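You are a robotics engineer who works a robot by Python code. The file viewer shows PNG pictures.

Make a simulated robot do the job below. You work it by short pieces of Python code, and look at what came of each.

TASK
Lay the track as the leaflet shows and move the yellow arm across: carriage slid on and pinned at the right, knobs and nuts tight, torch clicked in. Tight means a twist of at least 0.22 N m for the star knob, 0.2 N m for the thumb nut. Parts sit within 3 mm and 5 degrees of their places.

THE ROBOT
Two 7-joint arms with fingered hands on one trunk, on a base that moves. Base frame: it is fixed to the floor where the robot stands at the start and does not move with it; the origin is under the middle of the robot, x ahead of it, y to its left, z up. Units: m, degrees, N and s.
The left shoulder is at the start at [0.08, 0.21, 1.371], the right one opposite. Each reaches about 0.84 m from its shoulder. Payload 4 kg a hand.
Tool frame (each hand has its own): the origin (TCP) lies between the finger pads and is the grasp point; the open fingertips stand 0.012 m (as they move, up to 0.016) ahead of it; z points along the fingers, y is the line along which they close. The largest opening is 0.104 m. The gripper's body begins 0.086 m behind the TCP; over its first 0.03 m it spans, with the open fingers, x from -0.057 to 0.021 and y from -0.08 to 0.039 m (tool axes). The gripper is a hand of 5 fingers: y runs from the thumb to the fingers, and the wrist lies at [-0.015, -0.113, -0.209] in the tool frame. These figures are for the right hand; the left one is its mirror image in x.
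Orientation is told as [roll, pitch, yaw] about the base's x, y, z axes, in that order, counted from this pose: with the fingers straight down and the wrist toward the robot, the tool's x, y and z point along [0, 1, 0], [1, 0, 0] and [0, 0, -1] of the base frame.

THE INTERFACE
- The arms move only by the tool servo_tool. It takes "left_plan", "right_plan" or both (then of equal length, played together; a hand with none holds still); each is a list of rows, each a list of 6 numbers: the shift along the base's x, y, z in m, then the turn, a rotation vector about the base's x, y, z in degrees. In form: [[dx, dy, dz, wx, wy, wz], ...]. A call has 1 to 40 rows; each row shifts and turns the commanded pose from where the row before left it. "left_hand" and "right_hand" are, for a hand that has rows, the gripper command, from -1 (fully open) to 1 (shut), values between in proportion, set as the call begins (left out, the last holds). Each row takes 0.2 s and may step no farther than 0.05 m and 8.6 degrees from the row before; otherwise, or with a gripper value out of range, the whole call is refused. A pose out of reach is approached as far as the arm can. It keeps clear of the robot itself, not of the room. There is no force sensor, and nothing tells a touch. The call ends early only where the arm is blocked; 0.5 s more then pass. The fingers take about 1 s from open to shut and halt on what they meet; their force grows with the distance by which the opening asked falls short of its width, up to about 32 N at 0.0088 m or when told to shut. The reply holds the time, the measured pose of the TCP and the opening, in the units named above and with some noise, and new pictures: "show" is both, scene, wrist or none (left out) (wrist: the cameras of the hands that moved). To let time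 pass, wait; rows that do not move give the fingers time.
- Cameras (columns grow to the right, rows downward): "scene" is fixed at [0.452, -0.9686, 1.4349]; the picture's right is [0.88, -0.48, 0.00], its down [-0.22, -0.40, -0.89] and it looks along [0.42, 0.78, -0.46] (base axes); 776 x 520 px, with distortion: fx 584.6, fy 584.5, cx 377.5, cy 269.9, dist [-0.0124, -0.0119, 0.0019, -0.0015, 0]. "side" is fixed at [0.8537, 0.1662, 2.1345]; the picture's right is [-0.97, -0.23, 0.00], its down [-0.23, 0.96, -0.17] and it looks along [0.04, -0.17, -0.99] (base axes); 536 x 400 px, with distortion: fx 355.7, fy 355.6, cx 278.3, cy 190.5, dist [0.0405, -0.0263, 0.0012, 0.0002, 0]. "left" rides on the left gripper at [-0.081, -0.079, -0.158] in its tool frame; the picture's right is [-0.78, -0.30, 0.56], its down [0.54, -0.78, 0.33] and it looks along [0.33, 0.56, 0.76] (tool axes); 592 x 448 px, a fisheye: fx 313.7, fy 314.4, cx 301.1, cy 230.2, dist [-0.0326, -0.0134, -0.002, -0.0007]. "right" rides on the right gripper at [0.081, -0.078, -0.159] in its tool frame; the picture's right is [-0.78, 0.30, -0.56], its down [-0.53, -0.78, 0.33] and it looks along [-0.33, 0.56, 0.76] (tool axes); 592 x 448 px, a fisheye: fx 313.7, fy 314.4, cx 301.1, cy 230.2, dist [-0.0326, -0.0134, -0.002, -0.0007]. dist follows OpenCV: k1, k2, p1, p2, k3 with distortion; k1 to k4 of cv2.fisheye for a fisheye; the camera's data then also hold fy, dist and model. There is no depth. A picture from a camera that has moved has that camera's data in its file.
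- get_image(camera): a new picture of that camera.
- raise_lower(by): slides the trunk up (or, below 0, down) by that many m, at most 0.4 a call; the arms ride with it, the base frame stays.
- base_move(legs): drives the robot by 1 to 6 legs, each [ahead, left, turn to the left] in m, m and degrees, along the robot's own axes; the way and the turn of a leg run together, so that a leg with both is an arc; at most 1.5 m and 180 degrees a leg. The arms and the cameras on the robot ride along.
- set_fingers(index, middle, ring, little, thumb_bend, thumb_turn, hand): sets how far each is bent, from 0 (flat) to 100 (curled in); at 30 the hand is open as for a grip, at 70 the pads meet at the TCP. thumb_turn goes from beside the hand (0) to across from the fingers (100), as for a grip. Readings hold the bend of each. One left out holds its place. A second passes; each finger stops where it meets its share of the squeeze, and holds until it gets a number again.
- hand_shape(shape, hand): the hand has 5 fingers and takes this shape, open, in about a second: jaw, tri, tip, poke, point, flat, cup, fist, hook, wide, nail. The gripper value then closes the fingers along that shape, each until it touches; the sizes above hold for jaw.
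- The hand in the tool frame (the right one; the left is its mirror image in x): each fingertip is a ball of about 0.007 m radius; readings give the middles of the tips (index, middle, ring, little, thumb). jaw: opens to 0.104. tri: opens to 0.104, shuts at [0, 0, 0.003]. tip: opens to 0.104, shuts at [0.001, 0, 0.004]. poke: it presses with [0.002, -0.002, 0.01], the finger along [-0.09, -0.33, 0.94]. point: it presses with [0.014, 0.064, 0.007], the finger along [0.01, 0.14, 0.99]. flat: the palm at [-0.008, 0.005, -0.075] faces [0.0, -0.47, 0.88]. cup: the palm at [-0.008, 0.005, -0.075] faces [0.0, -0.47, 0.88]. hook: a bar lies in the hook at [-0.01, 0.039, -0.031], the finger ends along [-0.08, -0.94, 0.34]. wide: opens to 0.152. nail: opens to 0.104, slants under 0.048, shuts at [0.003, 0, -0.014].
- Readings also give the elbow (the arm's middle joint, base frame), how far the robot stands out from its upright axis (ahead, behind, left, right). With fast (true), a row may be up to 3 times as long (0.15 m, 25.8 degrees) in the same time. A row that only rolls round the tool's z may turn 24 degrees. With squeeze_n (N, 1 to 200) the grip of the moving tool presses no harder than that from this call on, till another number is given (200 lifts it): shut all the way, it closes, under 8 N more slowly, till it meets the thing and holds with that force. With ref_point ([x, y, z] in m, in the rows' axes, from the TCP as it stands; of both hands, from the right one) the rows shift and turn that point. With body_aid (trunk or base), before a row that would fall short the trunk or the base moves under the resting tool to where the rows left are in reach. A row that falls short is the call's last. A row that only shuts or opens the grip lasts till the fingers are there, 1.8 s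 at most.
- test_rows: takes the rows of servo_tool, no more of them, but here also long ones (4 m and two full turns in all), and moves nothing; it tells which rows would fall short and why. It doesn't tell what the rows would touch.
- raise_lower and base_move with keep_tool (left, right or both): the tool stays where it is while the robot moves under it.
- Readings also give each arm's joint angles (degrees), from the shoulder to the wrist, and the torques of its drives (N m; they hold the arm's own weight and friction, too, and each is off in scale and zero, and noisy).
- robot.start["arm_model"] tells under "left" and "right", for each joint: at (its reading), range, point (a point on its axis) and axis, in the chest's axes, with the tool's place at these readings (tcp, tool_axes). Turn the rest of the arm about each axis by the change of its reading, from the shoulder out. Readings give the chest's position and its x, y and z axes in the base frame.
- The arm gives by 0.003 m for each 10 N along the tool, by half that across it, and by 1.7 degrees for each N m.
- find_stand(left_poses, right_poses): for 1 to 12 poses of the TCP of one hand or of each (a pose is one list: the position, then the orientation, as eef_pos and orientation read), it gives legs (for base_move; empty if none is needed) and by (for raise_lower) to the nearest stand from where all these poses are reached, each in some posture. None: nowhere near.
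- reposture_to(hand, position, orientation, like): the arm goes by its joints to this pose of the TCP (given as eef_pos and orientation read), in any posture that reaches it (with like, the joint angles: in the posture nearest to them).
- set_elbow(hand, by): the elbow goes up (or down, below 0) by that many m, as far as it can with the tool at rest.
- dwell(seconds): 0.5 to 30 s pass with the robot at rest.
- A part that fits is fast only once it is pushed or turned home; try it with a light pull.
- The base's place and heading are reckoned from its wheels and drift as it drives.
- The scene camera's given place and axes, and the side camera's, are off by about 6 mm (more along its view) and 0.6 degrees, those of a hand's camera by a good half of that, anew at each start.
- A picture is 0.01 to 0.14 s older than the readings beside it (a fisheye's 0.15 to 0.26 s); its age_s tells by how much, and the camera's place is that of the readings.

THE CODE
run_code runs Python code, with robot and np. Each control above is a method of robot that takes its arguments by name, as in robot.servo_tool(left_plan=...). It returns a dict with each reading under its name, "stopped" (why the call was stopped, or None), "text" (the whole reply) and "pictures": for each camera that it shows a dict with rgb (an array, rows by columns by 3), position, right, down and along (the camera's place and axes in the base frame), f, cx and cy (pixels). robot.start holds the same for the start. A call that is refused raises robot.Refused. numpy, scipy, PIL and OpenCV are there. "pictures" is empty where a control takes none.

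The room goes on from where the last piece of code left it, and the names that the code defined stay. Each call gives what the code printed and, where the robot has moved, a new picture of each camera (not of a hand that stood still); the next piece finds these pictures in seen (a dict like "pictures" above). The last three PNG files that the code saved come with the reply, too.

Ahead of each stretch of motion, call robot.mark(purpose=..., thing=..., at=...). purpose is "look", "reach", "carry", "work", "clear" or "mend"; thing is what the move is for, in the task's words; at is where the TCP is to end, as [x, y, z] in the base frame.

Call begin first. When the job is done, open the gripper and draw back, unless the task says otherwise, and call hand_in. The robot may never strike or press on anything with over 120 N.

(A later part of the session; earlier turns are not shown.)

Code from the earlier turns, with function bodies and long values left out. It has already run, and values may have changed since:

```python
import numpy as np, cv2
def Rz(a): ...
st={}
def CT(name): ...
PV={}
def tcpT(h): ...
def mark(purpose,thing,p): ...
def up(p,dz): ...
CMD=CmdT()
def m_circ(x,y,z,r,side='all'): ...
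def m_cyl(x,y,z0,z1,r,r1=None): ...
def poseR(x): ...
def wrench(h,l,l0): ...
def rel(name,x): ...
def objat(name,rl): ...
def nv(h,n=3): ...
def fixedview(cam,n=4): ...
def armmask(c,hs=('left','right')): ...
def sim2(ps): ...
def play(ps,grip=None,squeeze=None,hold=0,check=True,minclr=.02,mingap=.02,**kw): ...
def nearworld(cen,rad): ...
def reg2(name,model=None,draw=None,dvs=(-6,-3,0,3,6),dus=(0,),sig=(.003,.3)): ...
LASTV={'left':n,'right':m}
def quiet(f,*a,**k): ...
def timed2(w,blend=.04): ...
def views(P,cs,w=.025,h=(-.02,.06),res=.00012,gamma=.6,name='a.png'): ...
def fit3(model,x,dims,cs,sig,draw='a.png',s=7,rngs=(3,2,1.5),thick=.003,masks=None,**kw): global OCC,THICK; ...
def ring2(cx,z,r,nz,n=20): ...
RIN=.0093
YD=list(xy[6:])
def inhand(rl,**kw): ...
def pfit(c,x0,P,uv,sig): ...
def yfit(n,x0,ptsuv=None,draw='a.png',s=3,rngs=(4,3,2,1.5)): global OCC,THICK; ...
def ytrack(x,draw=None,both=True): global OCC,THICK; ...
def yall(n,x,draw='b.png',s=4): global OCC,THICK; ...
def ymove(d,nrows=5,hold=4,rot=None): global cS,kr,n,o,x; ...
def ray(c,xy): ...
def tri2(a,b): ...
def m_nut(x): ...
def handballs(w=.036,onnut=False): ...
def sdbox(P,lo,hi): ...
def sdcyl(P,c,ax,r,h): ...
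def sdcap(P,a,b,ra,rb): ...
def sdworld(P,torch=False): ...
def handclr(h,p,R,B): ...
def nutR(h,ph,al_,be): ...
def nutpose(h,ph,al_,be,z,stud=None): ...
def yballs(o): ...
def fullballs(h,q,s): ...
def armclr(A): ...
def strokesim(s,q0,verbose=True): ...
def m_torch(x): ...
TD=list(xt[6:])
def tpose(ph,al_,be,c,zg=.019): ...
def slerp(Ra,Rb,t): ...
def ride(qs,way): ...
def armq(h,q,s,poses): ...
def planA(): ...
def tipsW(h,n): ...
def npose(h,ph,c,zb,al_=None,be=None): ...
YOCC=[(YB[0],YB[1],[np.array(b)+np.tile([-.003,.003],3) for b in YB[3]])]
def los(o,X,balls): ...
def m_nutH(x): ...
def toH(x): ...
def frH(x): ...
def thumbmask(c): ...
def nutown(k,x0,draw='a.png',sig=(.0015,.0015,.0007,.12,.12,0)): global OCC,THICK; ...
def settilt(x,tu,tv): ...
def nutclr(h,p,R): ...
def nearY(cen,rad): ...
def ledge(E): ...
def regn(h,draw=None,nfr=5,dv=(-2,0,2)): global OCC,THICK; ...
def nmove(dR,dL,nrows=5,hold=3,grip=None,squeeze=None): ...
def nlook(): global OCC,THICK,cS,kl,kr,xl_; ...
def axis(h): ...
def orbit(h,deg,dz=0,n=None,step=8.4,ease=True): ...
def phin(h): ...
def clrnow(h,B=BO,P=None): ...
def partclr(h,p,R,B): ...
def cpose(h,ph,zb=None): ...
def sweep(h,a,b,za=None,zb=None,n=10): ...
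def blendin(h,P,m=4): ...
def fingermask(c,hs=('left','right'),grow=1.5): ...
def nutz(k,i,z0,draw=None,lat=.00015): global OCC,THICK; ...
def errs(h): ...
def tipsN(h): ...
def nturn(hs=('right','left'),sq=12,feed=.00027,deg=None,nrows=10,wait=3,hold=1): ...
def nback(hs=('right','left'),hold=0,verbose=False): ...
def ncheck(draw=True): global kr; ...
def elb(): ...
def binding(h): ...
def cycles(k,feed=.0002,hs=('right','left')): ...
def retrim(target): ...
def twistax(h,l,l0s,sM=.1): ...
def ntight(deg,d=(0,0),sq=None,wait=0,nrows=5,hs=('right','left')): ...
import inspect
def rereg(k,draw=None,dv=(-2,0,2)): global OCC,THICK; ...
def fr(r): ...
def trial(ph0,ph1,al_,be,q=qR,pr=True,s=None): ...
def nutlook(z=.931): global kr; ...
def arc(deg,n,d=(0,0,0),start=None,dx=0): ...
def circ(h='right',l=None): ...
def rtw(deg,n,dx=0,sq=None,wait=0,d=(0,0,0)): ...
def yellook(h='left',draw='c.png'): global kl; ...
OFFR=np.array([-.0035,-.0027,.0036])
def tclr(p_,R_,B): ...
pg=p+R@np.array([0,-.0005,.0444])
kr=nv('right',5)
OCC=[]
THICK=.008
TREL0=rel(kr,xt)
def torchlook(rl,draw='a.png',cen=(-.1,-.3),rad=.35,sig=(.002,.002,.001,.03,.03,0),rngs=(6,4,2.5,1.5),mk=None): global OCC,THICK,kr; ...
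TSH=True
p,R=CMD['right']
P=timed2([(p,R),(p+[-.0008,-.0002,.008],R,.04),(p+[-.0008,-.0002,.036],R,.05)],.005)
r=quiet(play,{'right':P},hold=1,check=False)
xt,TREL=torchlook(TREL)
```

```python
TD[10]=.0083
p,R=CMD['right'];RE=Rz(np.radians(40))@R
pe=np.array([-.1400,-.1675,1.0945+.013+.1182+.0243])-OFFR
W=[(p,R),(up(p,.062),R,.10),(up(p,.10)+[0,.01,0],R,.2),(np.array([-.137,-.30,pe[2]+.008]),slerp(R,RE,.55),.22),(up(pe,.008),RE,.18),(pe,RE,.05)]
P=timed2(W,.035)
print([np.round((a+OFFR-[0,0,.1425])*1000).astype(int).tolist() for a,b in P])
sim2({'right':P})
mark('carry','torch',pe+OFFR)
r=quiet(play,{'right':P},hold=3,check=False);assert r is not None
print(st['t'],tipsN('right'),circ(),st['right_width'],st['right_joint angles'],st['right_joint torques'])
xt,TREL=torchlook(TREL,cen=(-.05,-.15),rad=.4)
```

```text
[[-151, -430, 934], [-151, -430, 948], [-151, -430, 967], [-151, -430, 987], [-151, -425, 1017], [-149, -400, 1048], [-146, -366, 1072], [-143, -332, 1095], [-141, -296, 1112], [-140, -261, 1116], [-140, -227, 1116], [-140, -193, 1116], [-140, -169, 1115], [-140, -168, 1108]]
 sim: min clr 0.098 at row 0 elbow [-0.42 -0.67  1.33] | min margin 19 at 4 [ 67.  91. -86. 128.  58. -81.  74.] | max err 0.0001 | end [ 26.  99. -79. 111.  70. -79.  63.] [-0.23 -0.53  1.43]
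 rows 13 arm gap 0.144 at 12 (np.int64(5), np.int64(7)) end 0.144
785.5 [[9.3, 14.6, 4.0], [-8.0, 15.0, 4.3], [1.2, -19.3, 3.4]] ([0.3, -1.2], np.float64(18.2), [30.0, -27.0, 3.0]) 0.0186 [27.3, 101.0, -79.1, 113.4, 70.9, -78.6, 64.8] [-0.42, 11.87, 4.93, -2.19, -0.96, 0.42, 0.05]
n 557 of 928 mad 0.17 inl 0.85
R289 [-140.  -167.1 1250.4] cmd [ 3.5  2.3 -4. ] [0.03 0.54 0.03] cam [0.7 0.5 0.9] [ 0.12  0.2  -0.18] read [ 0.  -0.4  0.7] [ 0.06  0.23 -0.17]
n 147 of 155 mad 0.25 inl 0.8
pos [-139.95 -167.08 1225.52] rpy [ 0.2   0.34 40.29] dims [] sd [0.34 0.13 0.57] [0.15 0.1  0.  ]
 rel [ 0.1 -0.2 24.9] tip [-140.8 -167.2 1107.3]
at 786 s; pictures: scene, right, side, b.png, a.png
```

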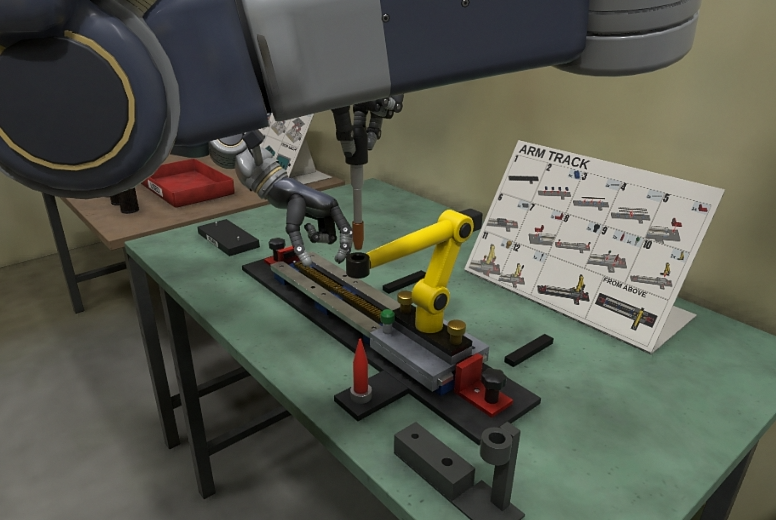

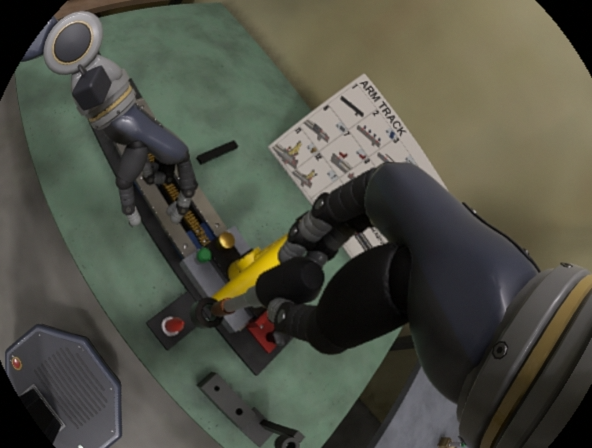

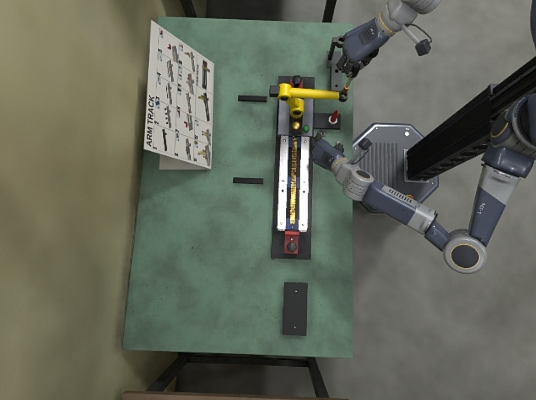

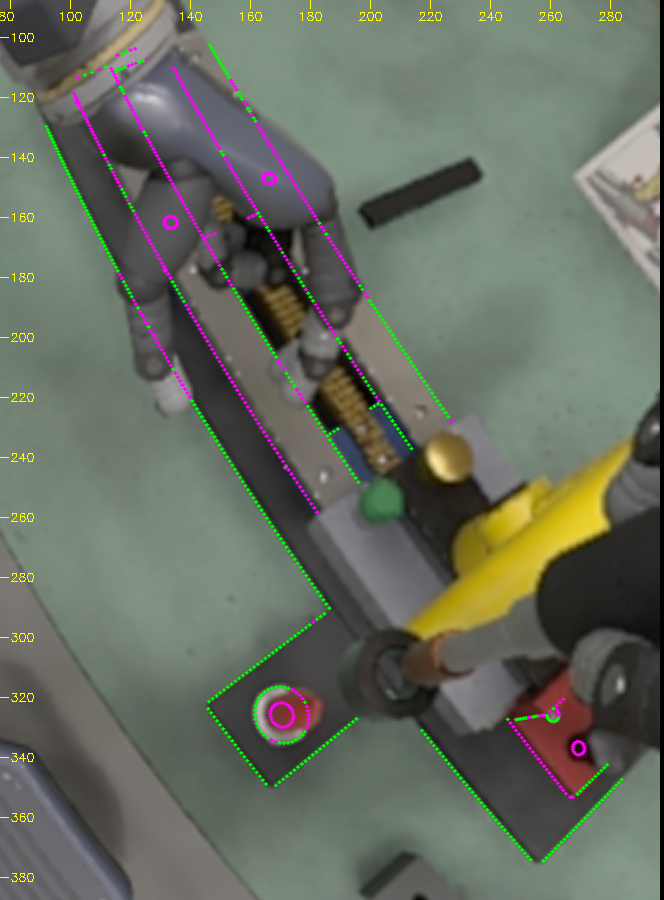

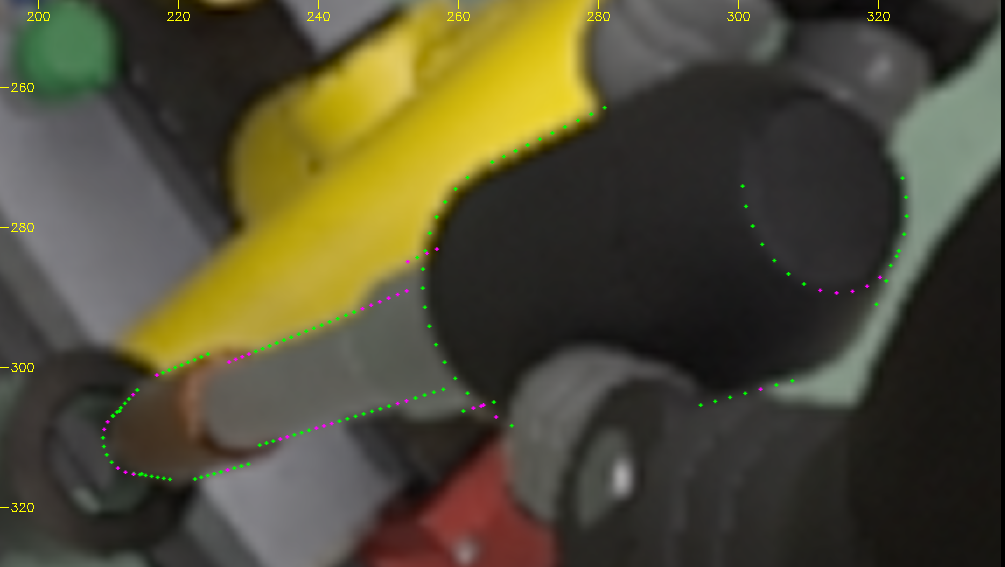

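```python
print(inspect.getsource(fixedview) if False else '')
def m_ring(x):
    rr,H,ri=x[6:9]
    E=m_cyl(0,0,-H+.001,-.001,rr)+ring2(0,-H,rr,-1)+ring2(0,0,rr,1)+m_circ(0,0,0,ri)
    q=rr*.7;return x[:3],poseR(x),E,[(-q,q,-q,q,-H+.0005,-.0005),(-rr*.92,rr*.92,-rr*.38,rr*.38,-H+.0005,-.0005),(-rr*.38,rr*.38,-rr*.92,rr*.92,-H+.0005,-.0005),(.014,.08,-.012,.012,-.023,.002)]
RD=[YD[14],YD[13]-YD[12],RIN]
kl=nv('left',5);PV[kl]=PV[LASTV['left']].copy();LASTV['left']=kl;rereg(kl,dv=(0,))
cS2=fixedview('scene',5)
print(type(cS2),cS2['position'] if isinstance(cS2,dict) else '')
cams=[cS2,CT(kl),CT(kr)]
views(np.array([-.14,-.168,1.0945]),cams[:2],w=.03,h=(-.04,.15),res=.0002,name='c.png')
xr=fit3(m_ring,np.array([-.14,-.1675,1.0945,0,0,0]),RD,cams,[.003,.003,.001,0,0,0],draw='a.png',s=7,rngs=(4,2.5,1.5))
```

```text
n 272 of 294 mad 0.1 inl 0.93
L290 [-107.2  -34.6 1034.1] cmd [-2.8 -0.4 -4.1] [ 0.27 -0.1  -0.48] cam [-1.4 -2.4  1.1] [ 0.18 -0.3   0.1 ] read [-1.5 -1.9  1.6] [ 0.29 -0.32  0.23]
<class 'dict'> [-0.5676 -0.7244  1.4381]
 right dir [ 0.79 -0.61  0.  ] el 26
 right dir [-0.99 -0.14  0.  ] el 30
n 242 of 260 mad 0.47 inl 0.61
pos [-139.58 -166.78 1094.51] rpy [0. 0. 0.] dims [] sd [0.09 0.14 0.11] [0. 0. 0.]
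at 786 s; pictures: c.png, a.png
```

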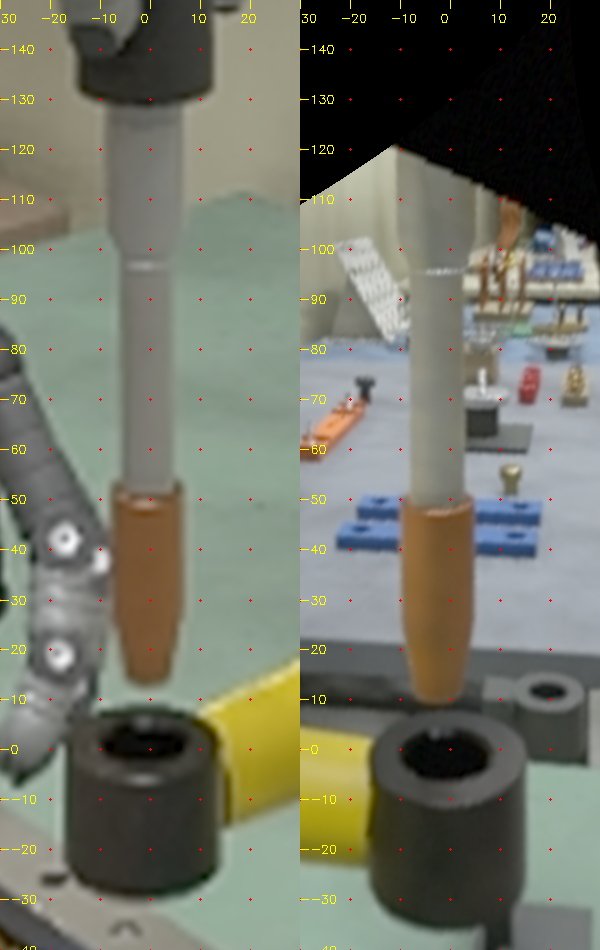

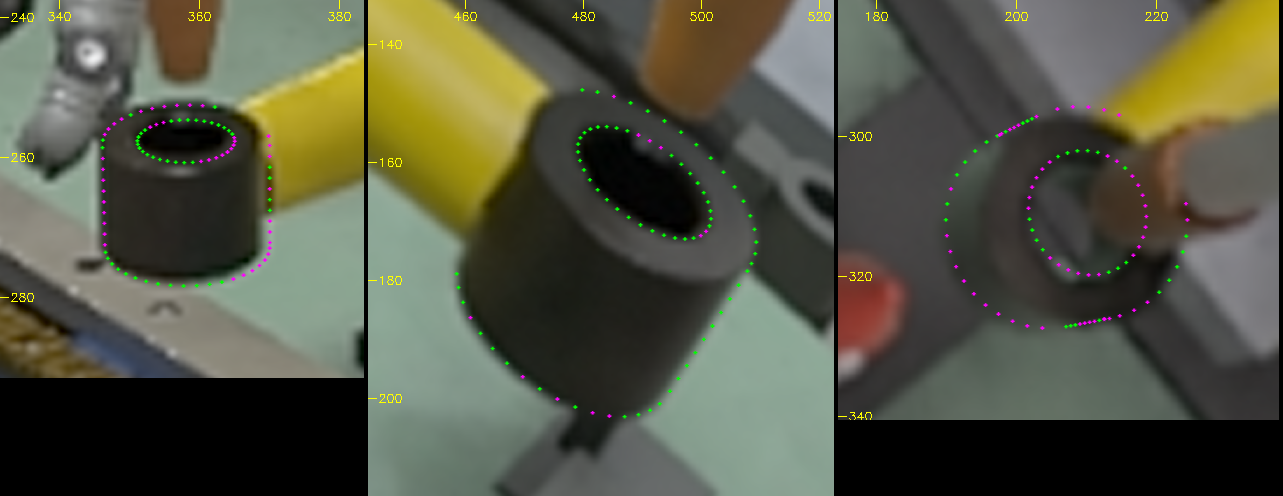

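```python
TD[10]=.008;TD[11]=.028
p,R=CMD['right'];d=np.array([-.0016,-.0008,0])
P=timed2([(p,R),(p+d+[0,0,-.008],R,.03),(p+d+[0,0,-.088],R,.06)],.004)
mark('carry','torch',P[-1][0]+OFFR)
r=quiet(play,{'right':P},hold=2,check=False);assert r is not None
TL0=dict(st);print(st['t'],tipsN('right'),circ(),st['right_width'],st['right_joint angles'],st['right_joint torques'])
def pair(x0,ring0=np.array([-.1405,-.1675,1.0945,0,0,0]),show=True,h=(-.14,.07)):
    global kl,cS2,TSH
    kl=nv('left',5);PV[kl]=PV[LASTV['left']].copy();LASTV['left']=kl;rereg(kl,dv=(0,));cS2=fixedview('scene',5);cams=[cS2,CT(kl)]
    if show: views(np.array([-.14,-.168,1.0945]),cams,w=.03,h=h,res=.0002,name='c.png')
    return cams
cams=pair(None,h=(-.10,.09))
xt,TREL=torchlook(TREL,cen=(-.05,-.15),rad=.4)
```

```text
788.0 [[7.7, 14.9, 5.6], [-8.0, 15.0, 4.3], [0.3, -19.6, 2.3]] ([-0.3, -1.4], np.float64(18.2), [26.0, -25.0, 2.0]) 0.0176 [27.2, 91.7, -93.4, 116.3, 54.7, -71.6, 71.2] [-0.25, 11.05, 4.69, -0.21, -1.04, 0.25, 0.07]
n 270 of 294 mad 0.1 inl 0.92
L291 [-107.   -34.5 1034.2] cmd [-3.  -0.5 -4.2] [ 0.29 -0.14 -0.46] cam [-1.7 -2.6  1.2] [ 0.21 -0.36  0.11] read [-1.8 -2.   1.6] [ 0.31 -0.36  0.25]
 right dir [ 0.79 -0.61  0.  ] el 26
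 right dir [-0.99 -0.13  0.  ] el 30
n 642 of 836 mad 0.12 inl 0.91
R292 [-143.7 -169.1 1160.5] cmd [ 5.6  3.5 -2.1] [0.05 0.81 0.  ] cam [ 1.  -1.5  1.6] [ 0.1   0.47 -0.07] read [ 1.5 -0.6  0. ] [ 0.08  0.5  -0.09]
n 128 of 159 mad 0.21 inl 0.77
pos [-143.3  -169.41 1135.38] rpy [-0.36  0.49 40.32] dims [] sd [0.33 0.13 0.56] [0.14 0.1  0.  ]
 rel [-0.2 -0.1 25.1] tip [-143.6 -170.6 1017.2]
at 788 s; pictures: scene, right, side, c.png, b.png, a.png
```

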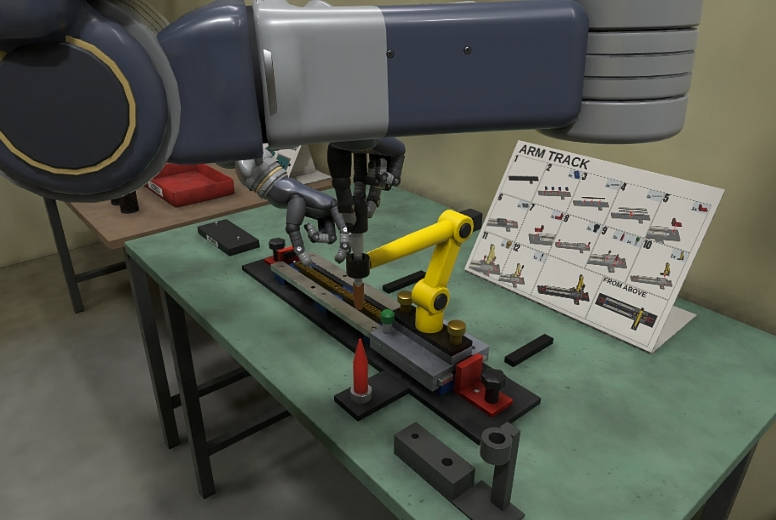

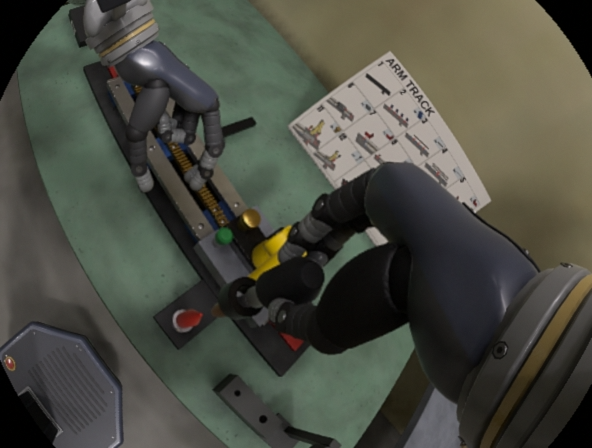

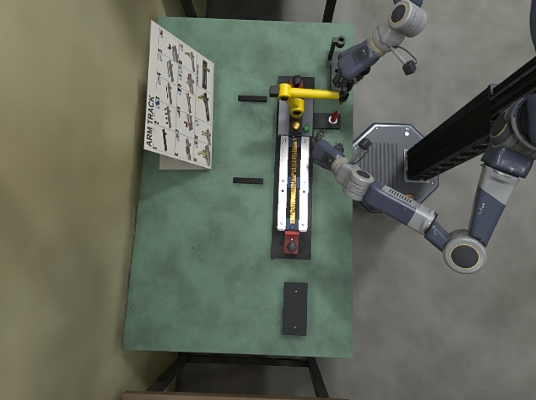

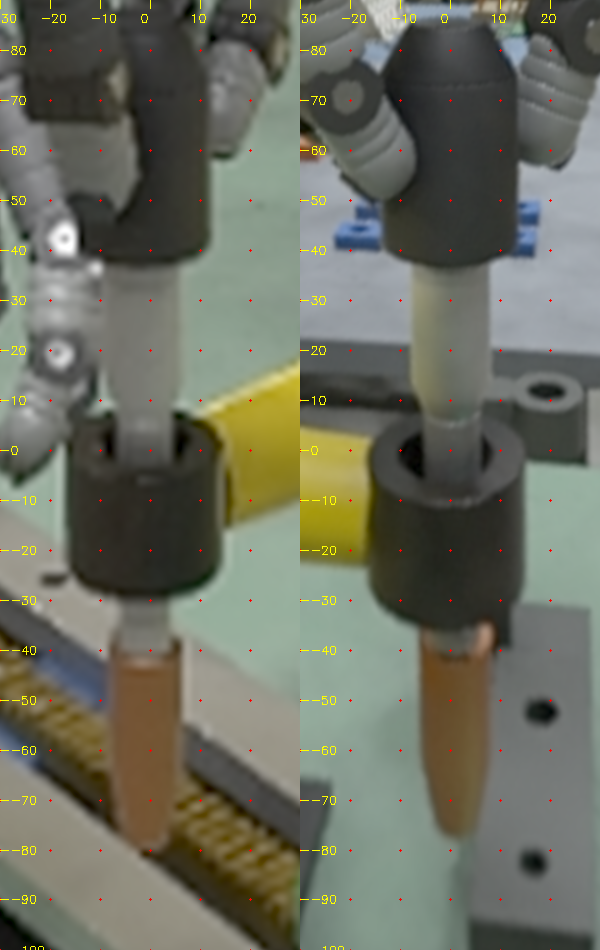

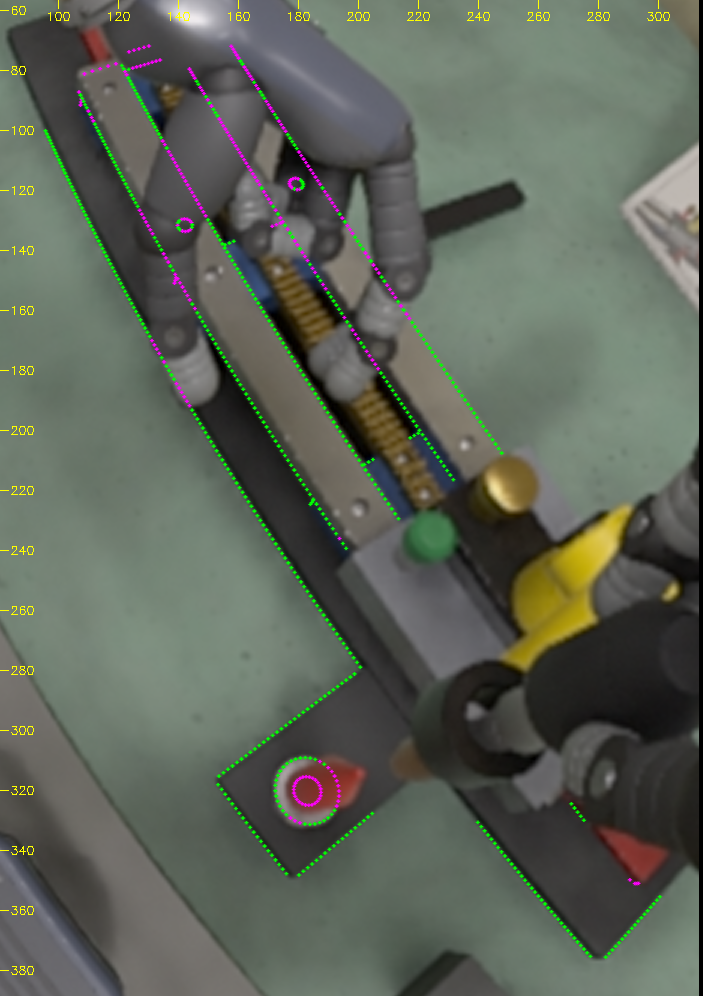

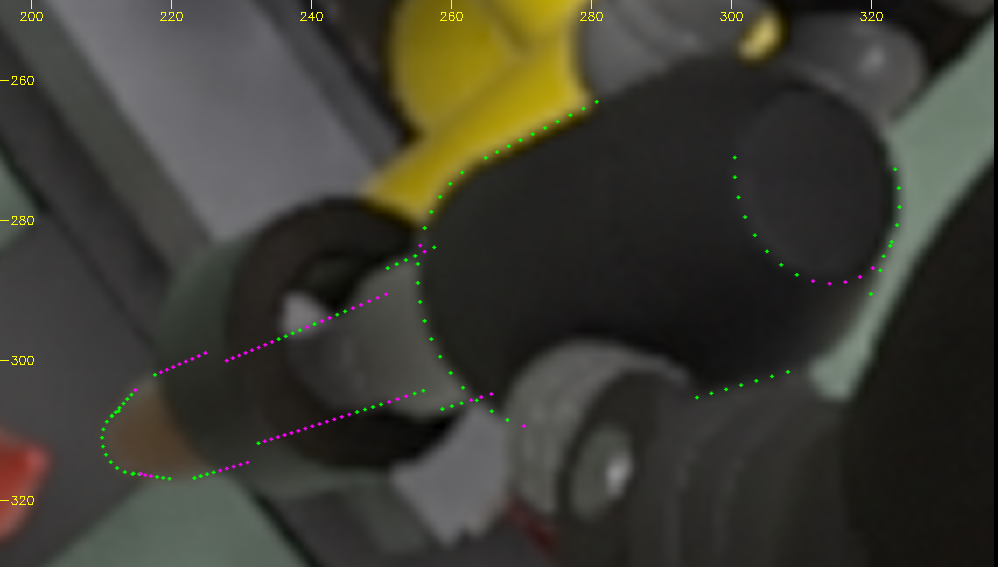

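```python
p,R=CMD['right'];d=np.array([.0006,.0002,0])
P=timed2([(p,R),(p+d+[0,0,-.006],R,.03),(p+d+[0,0,-.034],R,.045),(p+d+[0,0,-.0425],R,.02)],.003)
mark('work','torch',P[-1][0]+OFFR)
r=quiet(play,{'right':P},hold=2,check=False);assert r is not None
TL1=dict(st);print(st['t'],tipsN('right'),circ(),st['right_width'],st['right_joint angles'],st['right_joint torques'])
print('err',(tcpT('right')[0]-CMD['right'][0])*1000,[np.round(a,1) for a in wrench('right',st,TL0)[:2]])
cams=pair(None,h=(-.14,.06))
xt,TREL=torchlook(TREL,cen=(-.05,-.15),rad=.4,sig=(.002,.002,.003,.03,.03,0))
```

```text
790.0 [[7.7, 14.9, 5.6], [-8.0, 15.0, 4.3], [0.3, -19.6, 2.3]] ([-0.3, -1.4], np.float64(18.2), [26.0, -25.0, 2.0]) 0.0178 [26.8, 86.5, -100.0, 115.0, 46.4, -68.5, 73.6] [-0.37, 11.16, 3.62, 0.64, -0.26, -0.03, -0.01]
err [-2.1723 -3.5318  3.4   ] [array([2.6, 1.4, 0.4]), array([ 0.1, -0.2, -0. ])]
n 271 of 294 mad 0.11 inl 0.94
L293 [-106.9  -34.4 1034. ] cmd [-3.1 -0.6 -4. ] [ 0.34 -0.2  -0.46] cam [-1.6 -2.4  1.1] [ 0.24 -0.4   0.13] read [-1.7 -1.8  1.5] [ 0.37 -0.42  0.25]
 right dir [ 0.79 -0.61  0.  ] el 26
 right dir [-0.99 -0.13  0.  ] el 30
n 650 of 820 mad 0.13 inl 0.92
R294 [-142.3 -169.1 1119.7] cmd [ 4.8  3.7 -3.8] [-0.09  0.94  0.03] cam [1.2 0.4 0.7] [ 0.05  0.55 -0.08] read [ 2.7  0.2 -0.4] [-0.01  0.54 -0.27]
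n 130 of 159 mad 0.25 inl 0.82
pos [-143.1  -168.39 1096.47] rpy [ 0.08 -0.06 40.29] dims [] sd [0.43 0.17 0.72] [0.18 0.11 0.  ]
 rel [ 1.1 -0.7 23.2] tip [-143.1 -168.2  978.3]
at 790 s; pictures: scene, right, side, c.png, b.png, a.png
```

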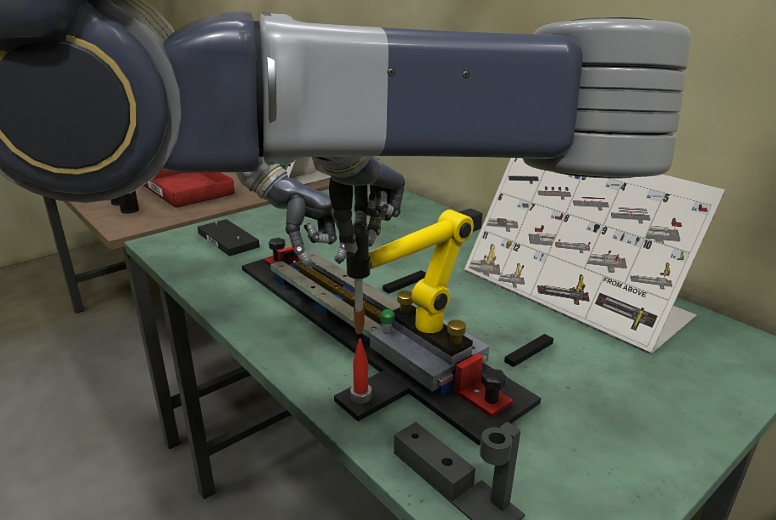

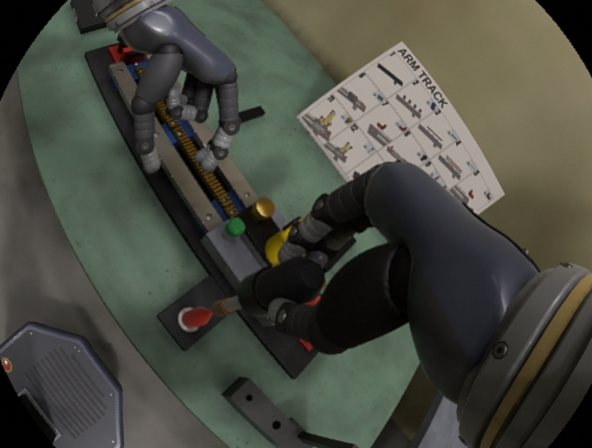

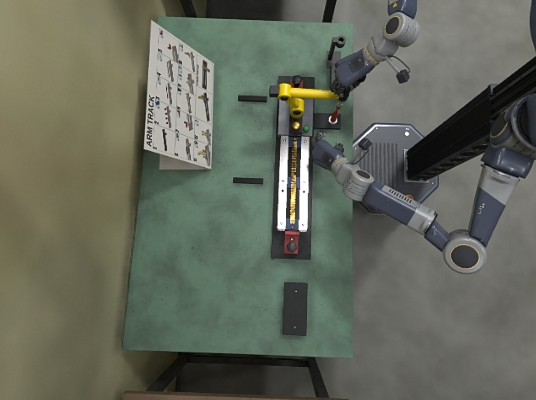

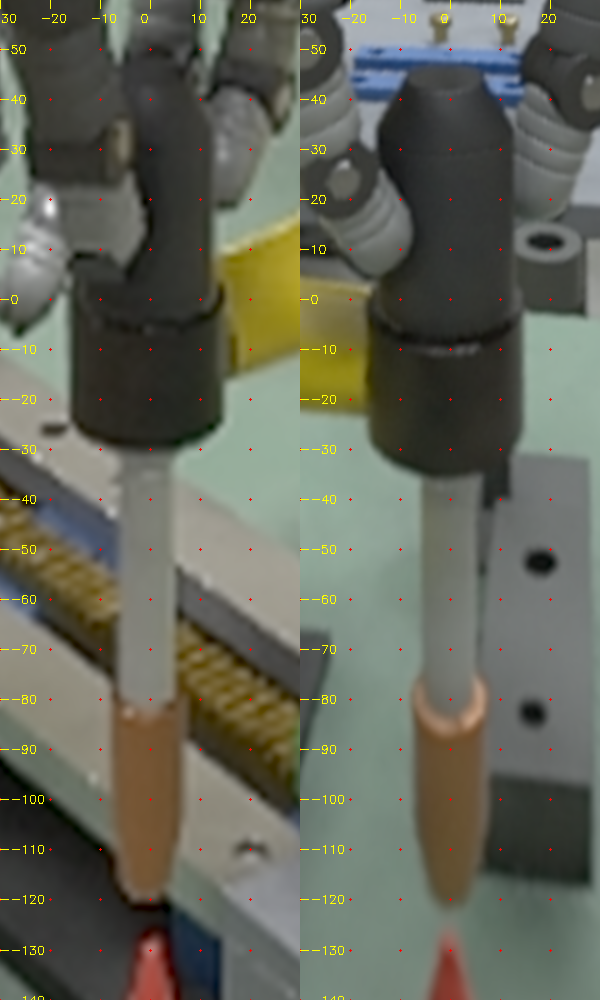

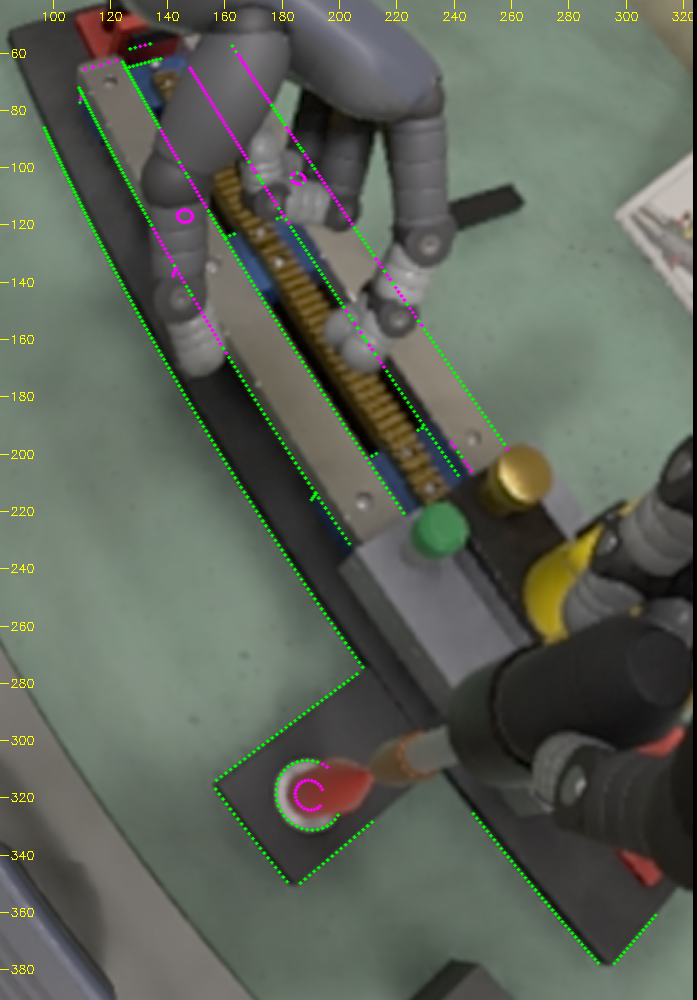

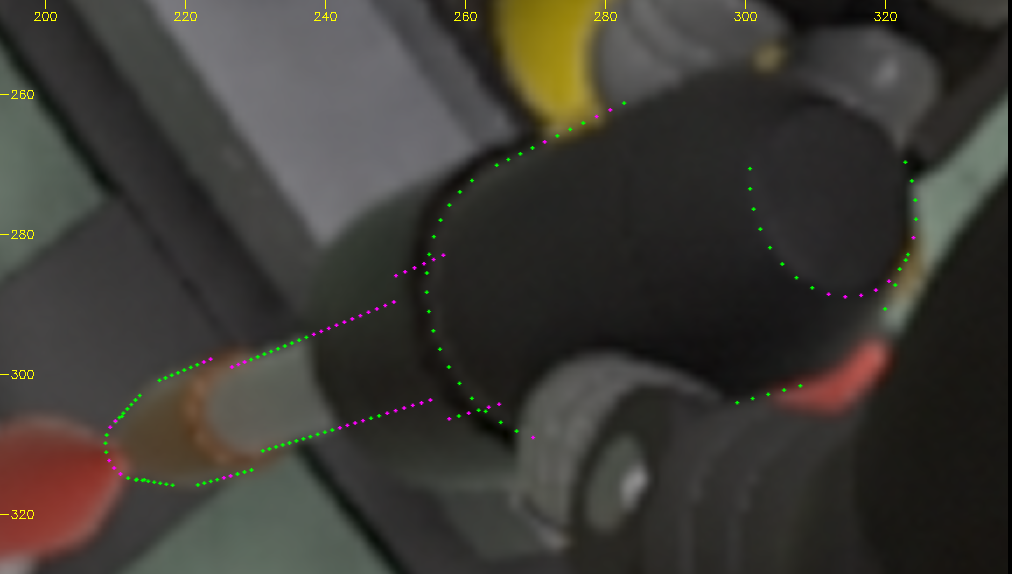

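```python
def seat(cams,draw=None):
    global TSH
    TSH=False
    def mt(x):
        m=m_torch(x);return m
    mk=[armmask(c,('right',))*0>0 for c in cams]
    xt_=fit3(m_torch,np.array([-.1402,-.168,1.095,0,0,0]),TD,cams,[.003,.003,.003,.02,.02,0],draw=draw,s=5,rngs=(4,2.5,1.5),verbose=False)
    def mr(x):
        m=m_ring(x);return m[0],m[1],m_cyl(0,0,-RD[1]+.001,-.001,RD[0])+ring2(0,-RD[1],RD[0],-1),m[3]
    xr_=fit3(mr,np.array([-.1402,-.168,1.0945,0,0,0]),RD,cams,[.003,.003,.003,0,0,0],draw=None,rngs=(4,2.5,1.5),verbose=False)
    print('  torch-ring mm',((xt_[:3]-xr_[:3])*1000).round(2));return xt_,xr_
S1=seat([cams[1]],draw='a.png');seat(cams);
IM1=[c['rgb'].copy() for c in cams]
p,R=CMD['right'];P=[(p,R),(up(p,-.0015),R),(up(p,-.003),R)]
r=quiet(play,{'right':P},hold=2,check=False);assert r is not None
TL2=dict(st);print(st['t'],tipsN('right'),st['right_joint torques'])
print('err',(tcpT('right')[0]-CMD['right'][0])*1000,[np.round(a,1) for a in wrench('right',st,TL1)[:2]])
cams=pair(None,h=(-.14,.06));S2=seat([cams[1]]);seat(cams);
```

```text
pos [-139.44 -166.7  1096.7 ] rpy [-0.66  0.28  0.  ] dims [] sd [0.13 0.75 0.39] [0.25 0.08 0.  ]
pos [-138.64 -168.61 1093.16] rpy [0. 0. 0.] dims [] sd [0.19 1.96 1.52] [0. 0. 0.]
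  torch-ring mm [-0.8   1.92  3.54]
pos [-139.37 -166.05 1095.78] rpy [-0.68  0.48  0.  ] dims [] sd [0.06 0.16 0.12] [0.13 0.06 0.  ]
pos [-138.98 -166.35 1094.72] rpy [0. 0. 0.] dims [] sd [0.15 0.25 0.21] [0. 0. 0.]
  torch-ring mm [-0.39  0.3   1.06]
790.9 [[7.7, 14.9, 5.6], [-8.0, 15.0, 4.3], [0.3, -19.6, 2.3]] [-0.4, 10.06, 1.93, -0.07, 0.13, -0.22, -0.11]
err [-2.2879 -3.6133  5.9   ] [array([-1.8, -1. ,  5.6]), array([ 0.2, -0.2, -0.1])]
n 268 of 294 mad 0.1 inl 0.95
L295 [-107.2  -34.1 1034.1] cmd [-2.8 -0.9 -4.1] [ 0.35 -0.22 -0.46] cam [-1.8 -2.9  1.1] [ 0.26 -0.45  0.12] read [-1.9 -2.3  1.6] [ 0.38 -0.44  0.25]
 right dir [ 0.79 -0.61  0.  ] el 26
 right dir [-0.99 -0.13  0.  ] el 30
pos [-139.23 -166.   1095.43] rpy [-1.03  0.26  0.  ] dims [] sd [0.13 0.73 0.41] [0.25 0.08 0.  ]
pos [-138.69 -168.48 1093.23] rpy [0. 0. 0.] dims [] sd [0.19 1.99 1.54] [0. 0. 0.]
  torch-ring mm [-0.55  2.47  2.2 ]
pos [-139.28 -165.47 1095.31] rpy [-0.78  0.38  0.  ] dims [] sd [0.06 0.15 0.11] [0.13 0.06 0.  ]
pos [-139.02 -166.29 1094.73] rpy [0. 0. 0.] dims [] sd [0.15 0.28 0.23] [0. 0. 0.]
  torch-ring mm [-0.26  0.83  0.58]
at 791 s; pictures: scene, side, a.png, c.png
```

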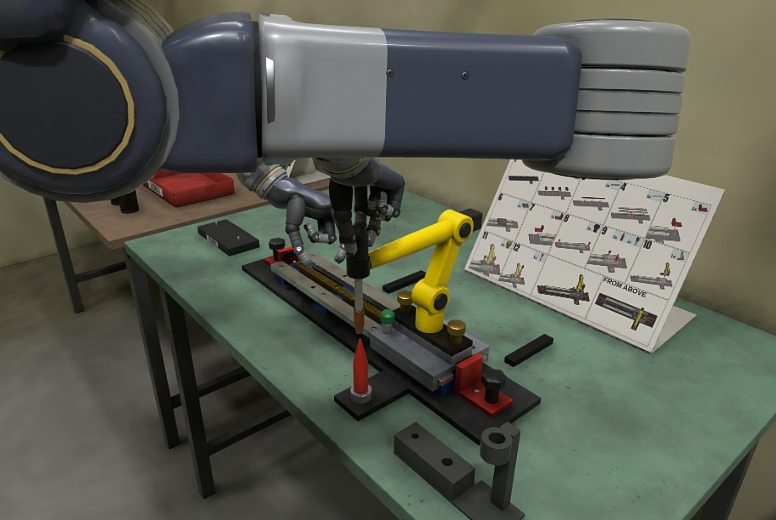

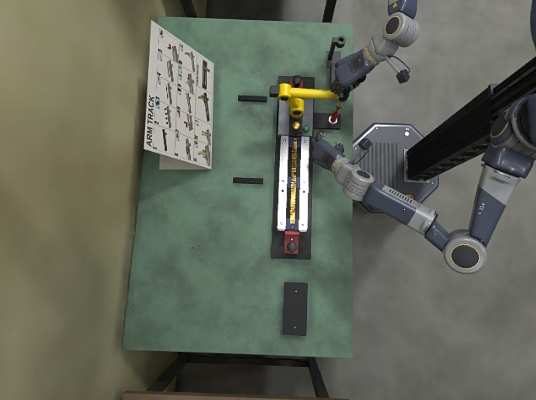

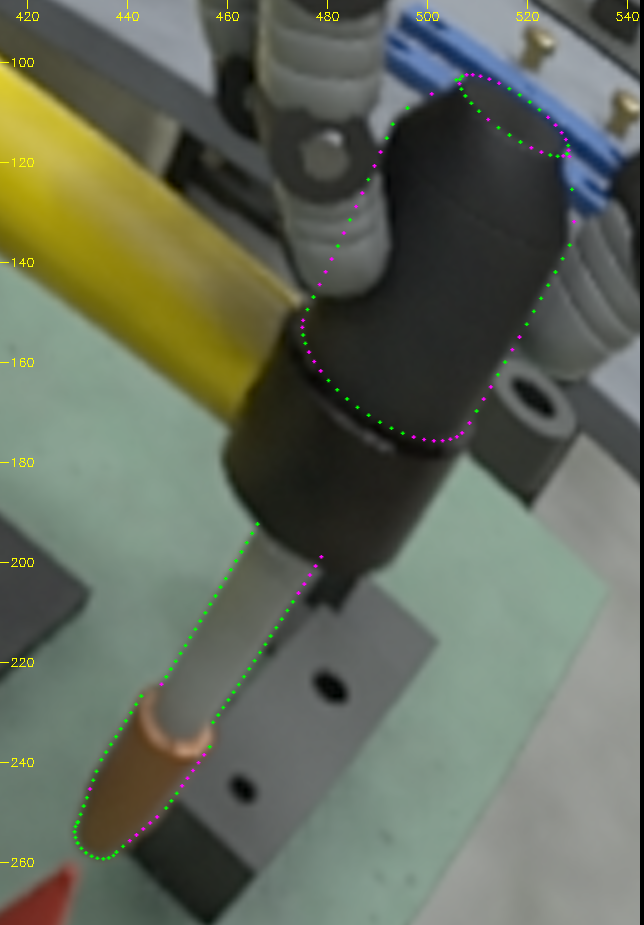

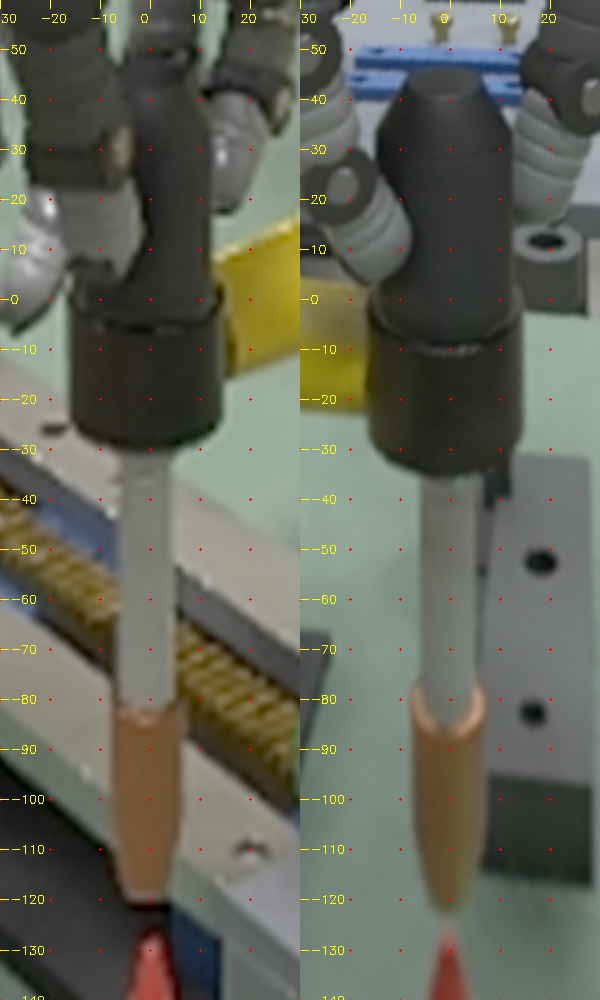

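```python
p,R=CMD['right'];P=[(p,R),(up(p,-.0015),R),(up(p,-.003),R)]
r=quiet(play,{'right':P},hold=1,check=False);assert r is not None
TL3=dict(st);print(st['t'],tipsN('right'),st['right_joint torques'])
print('err',(tcpT('right')[0]-CMD['right'][0])*1000,[np.round(a,1) for a in wrench('right',st,TL1)[:2]])
cams=pair(None,h=(-.14,.06));S3=seat(cams);xy=yellook(draw='b.png')
```

```text
791.7 [[7.8, 14.6, 4.1], [-7.8, 13.8, 3.1], [0.3, -19.6, 2.3]] [-0.98, 8.71, 0.88, -0.89, 0.17, -0.16, -0.06]
err [-5.0131 -2.9401  8.7   ] [array([-3.6, -4.6, 11.1]), array([ 0.5, -0.1,  0.2])]
n 267 of 294 mad 0.1 inl 0.94
L296 [-107.3  -34.4 1034.2] cmd [-2.7 -0.6 -4.2] [ 0.35 -0.25 -0.46] cam [-1.3 -1.8  2.6] [ 0.39 -0.47  0.1 ] read [-2.6 -1.5  2.6] [ 0.37 -0.47  0.05]
 right dir [ 0.79 -0.61  0.  ] el 26
 right dir [-0.99 -0.13  0.  ] el 30
pos [-139.76 -165.41 1095.03] rpy [-0.55  0.32  0.  ] dims [] sd [0.06 0.16 0.12] [0.14 0.06 0.  ]
pos [-139.35 -166.6  1094.35] rpy [0. 0. 0.] dims [] sd [0.13 0.3  0.24] [0. 0. 0.]
  torch-ring mm [-0.41  1.19  0.68]
n 266 of 294 mad 0.09 inl 0.94
L297 [-107.3  -34.4 1034.2] cmd [-2.7 -0.6 -4.2] [ 0.35 -0.24 -0.46] cam [-1.3 -1.8  2.6] [ 0.4  -0.46  0.1 ] read [-2.5 -1.5  2.6] [ 0.37 -0.46  0.05]
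n 196 of 256 mad 0.23 inl 0.83
pos [   0.61 -169.58  919.92] rpy [-0.26  0.13 -0.51] dims [] sd [0.18 0.25 0.27] [0.08 0.05 0.11]
at 792 s; pictures: scene, side, c.png, b.png
```

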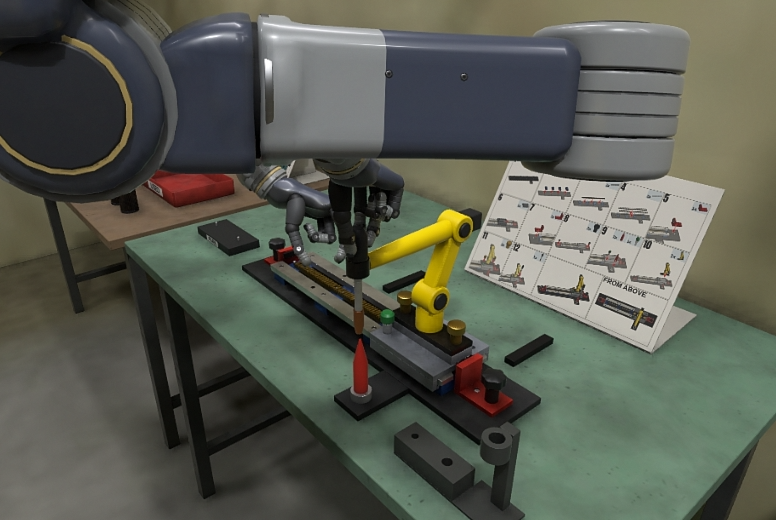

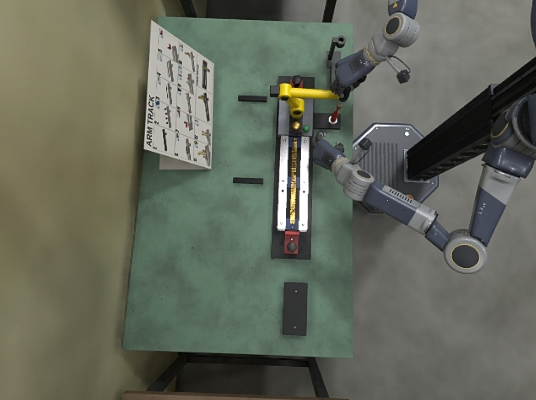

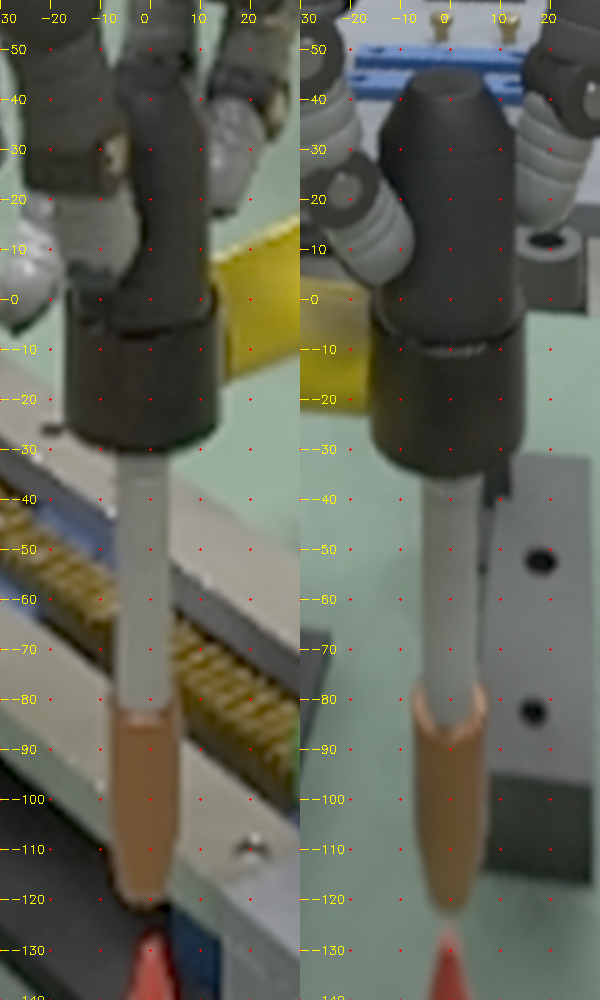

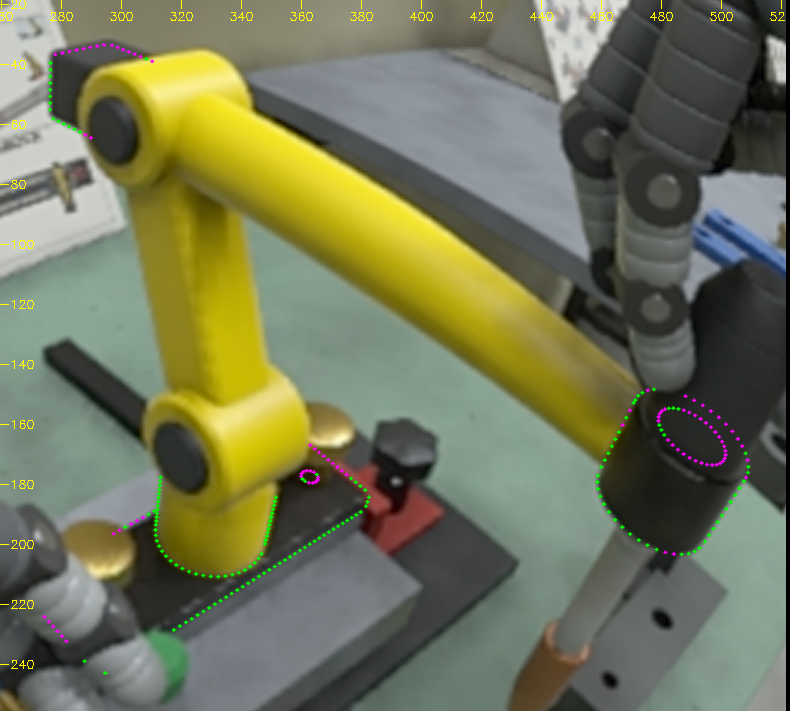

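```python
p,R=CMD['right'];P=[(p,R),(up(p,.003),R),(up(p,.0055),R),(up(p,.0075),R)]
r=quiet(play,{'right':P},hold=2,check=False);assert r is not None
TL4=dict(st);print(st['t'],tipsN('right'),st['right_joint torques'])
print('err',(tcpT('right')[0]-CMD['right'][0])*1000,[np.round(a,1) for a in wrench('right',st,TL1)[:2]],[np.round(a,1) for a in wrench('right',st,TL0)[:2]])
cams=pair(None,h=(-.14,.06));S4=seat(cams)
```

```text
792.7 [[7.4, 14.6, 4.8], [-8.6, 15.4, 3.5], [0.3, -19.6, 2.3]] [-0.18, 11.15, 4.13, 0.24, -0.84, -0.13, -0.02]
err [-2.1383 -3.3347  3.5   ] [array([-0.6, -0.4, -0.4]), array([0.1, 0.4, 0.2])] [array([1.9, 1. , 0. ]), array([0.2, 0.2, 0.1])]
n 265 of 295 mad 0.09 inl 0.94
L298 [-106.3  -33.9 1033.6] cmd [-3.7 -1.1 -3.6] [ 0.41 -0.26 -0.46] cam [-1.9 -1.6  2.3] [ 0.43 -0.39  0.2 ] read [-2.2 -0.8  2. ] [ 0.37 -0.35  0.25]
 right dir [ 0.79 -0.61  0.  ] el 26
 right dir [-0.99 -0.13  0.  ] el 29
pos [-139.22 -165.77 1096.03] rpy [-0.49  0.25  0.  ] dims [] sd [0.08 0.17 0.13] [0.14 0.07 0.  ]
pos [-138.76 -166.19 1094.67] rpy [0. 0. 0.] dims [] sd [0.15 0.26 0.21] [0. 0. 0.]
  torch-ring mm [-0.46  0.42  1.36]
at 793 s; pictures: scene, side, c.png
```

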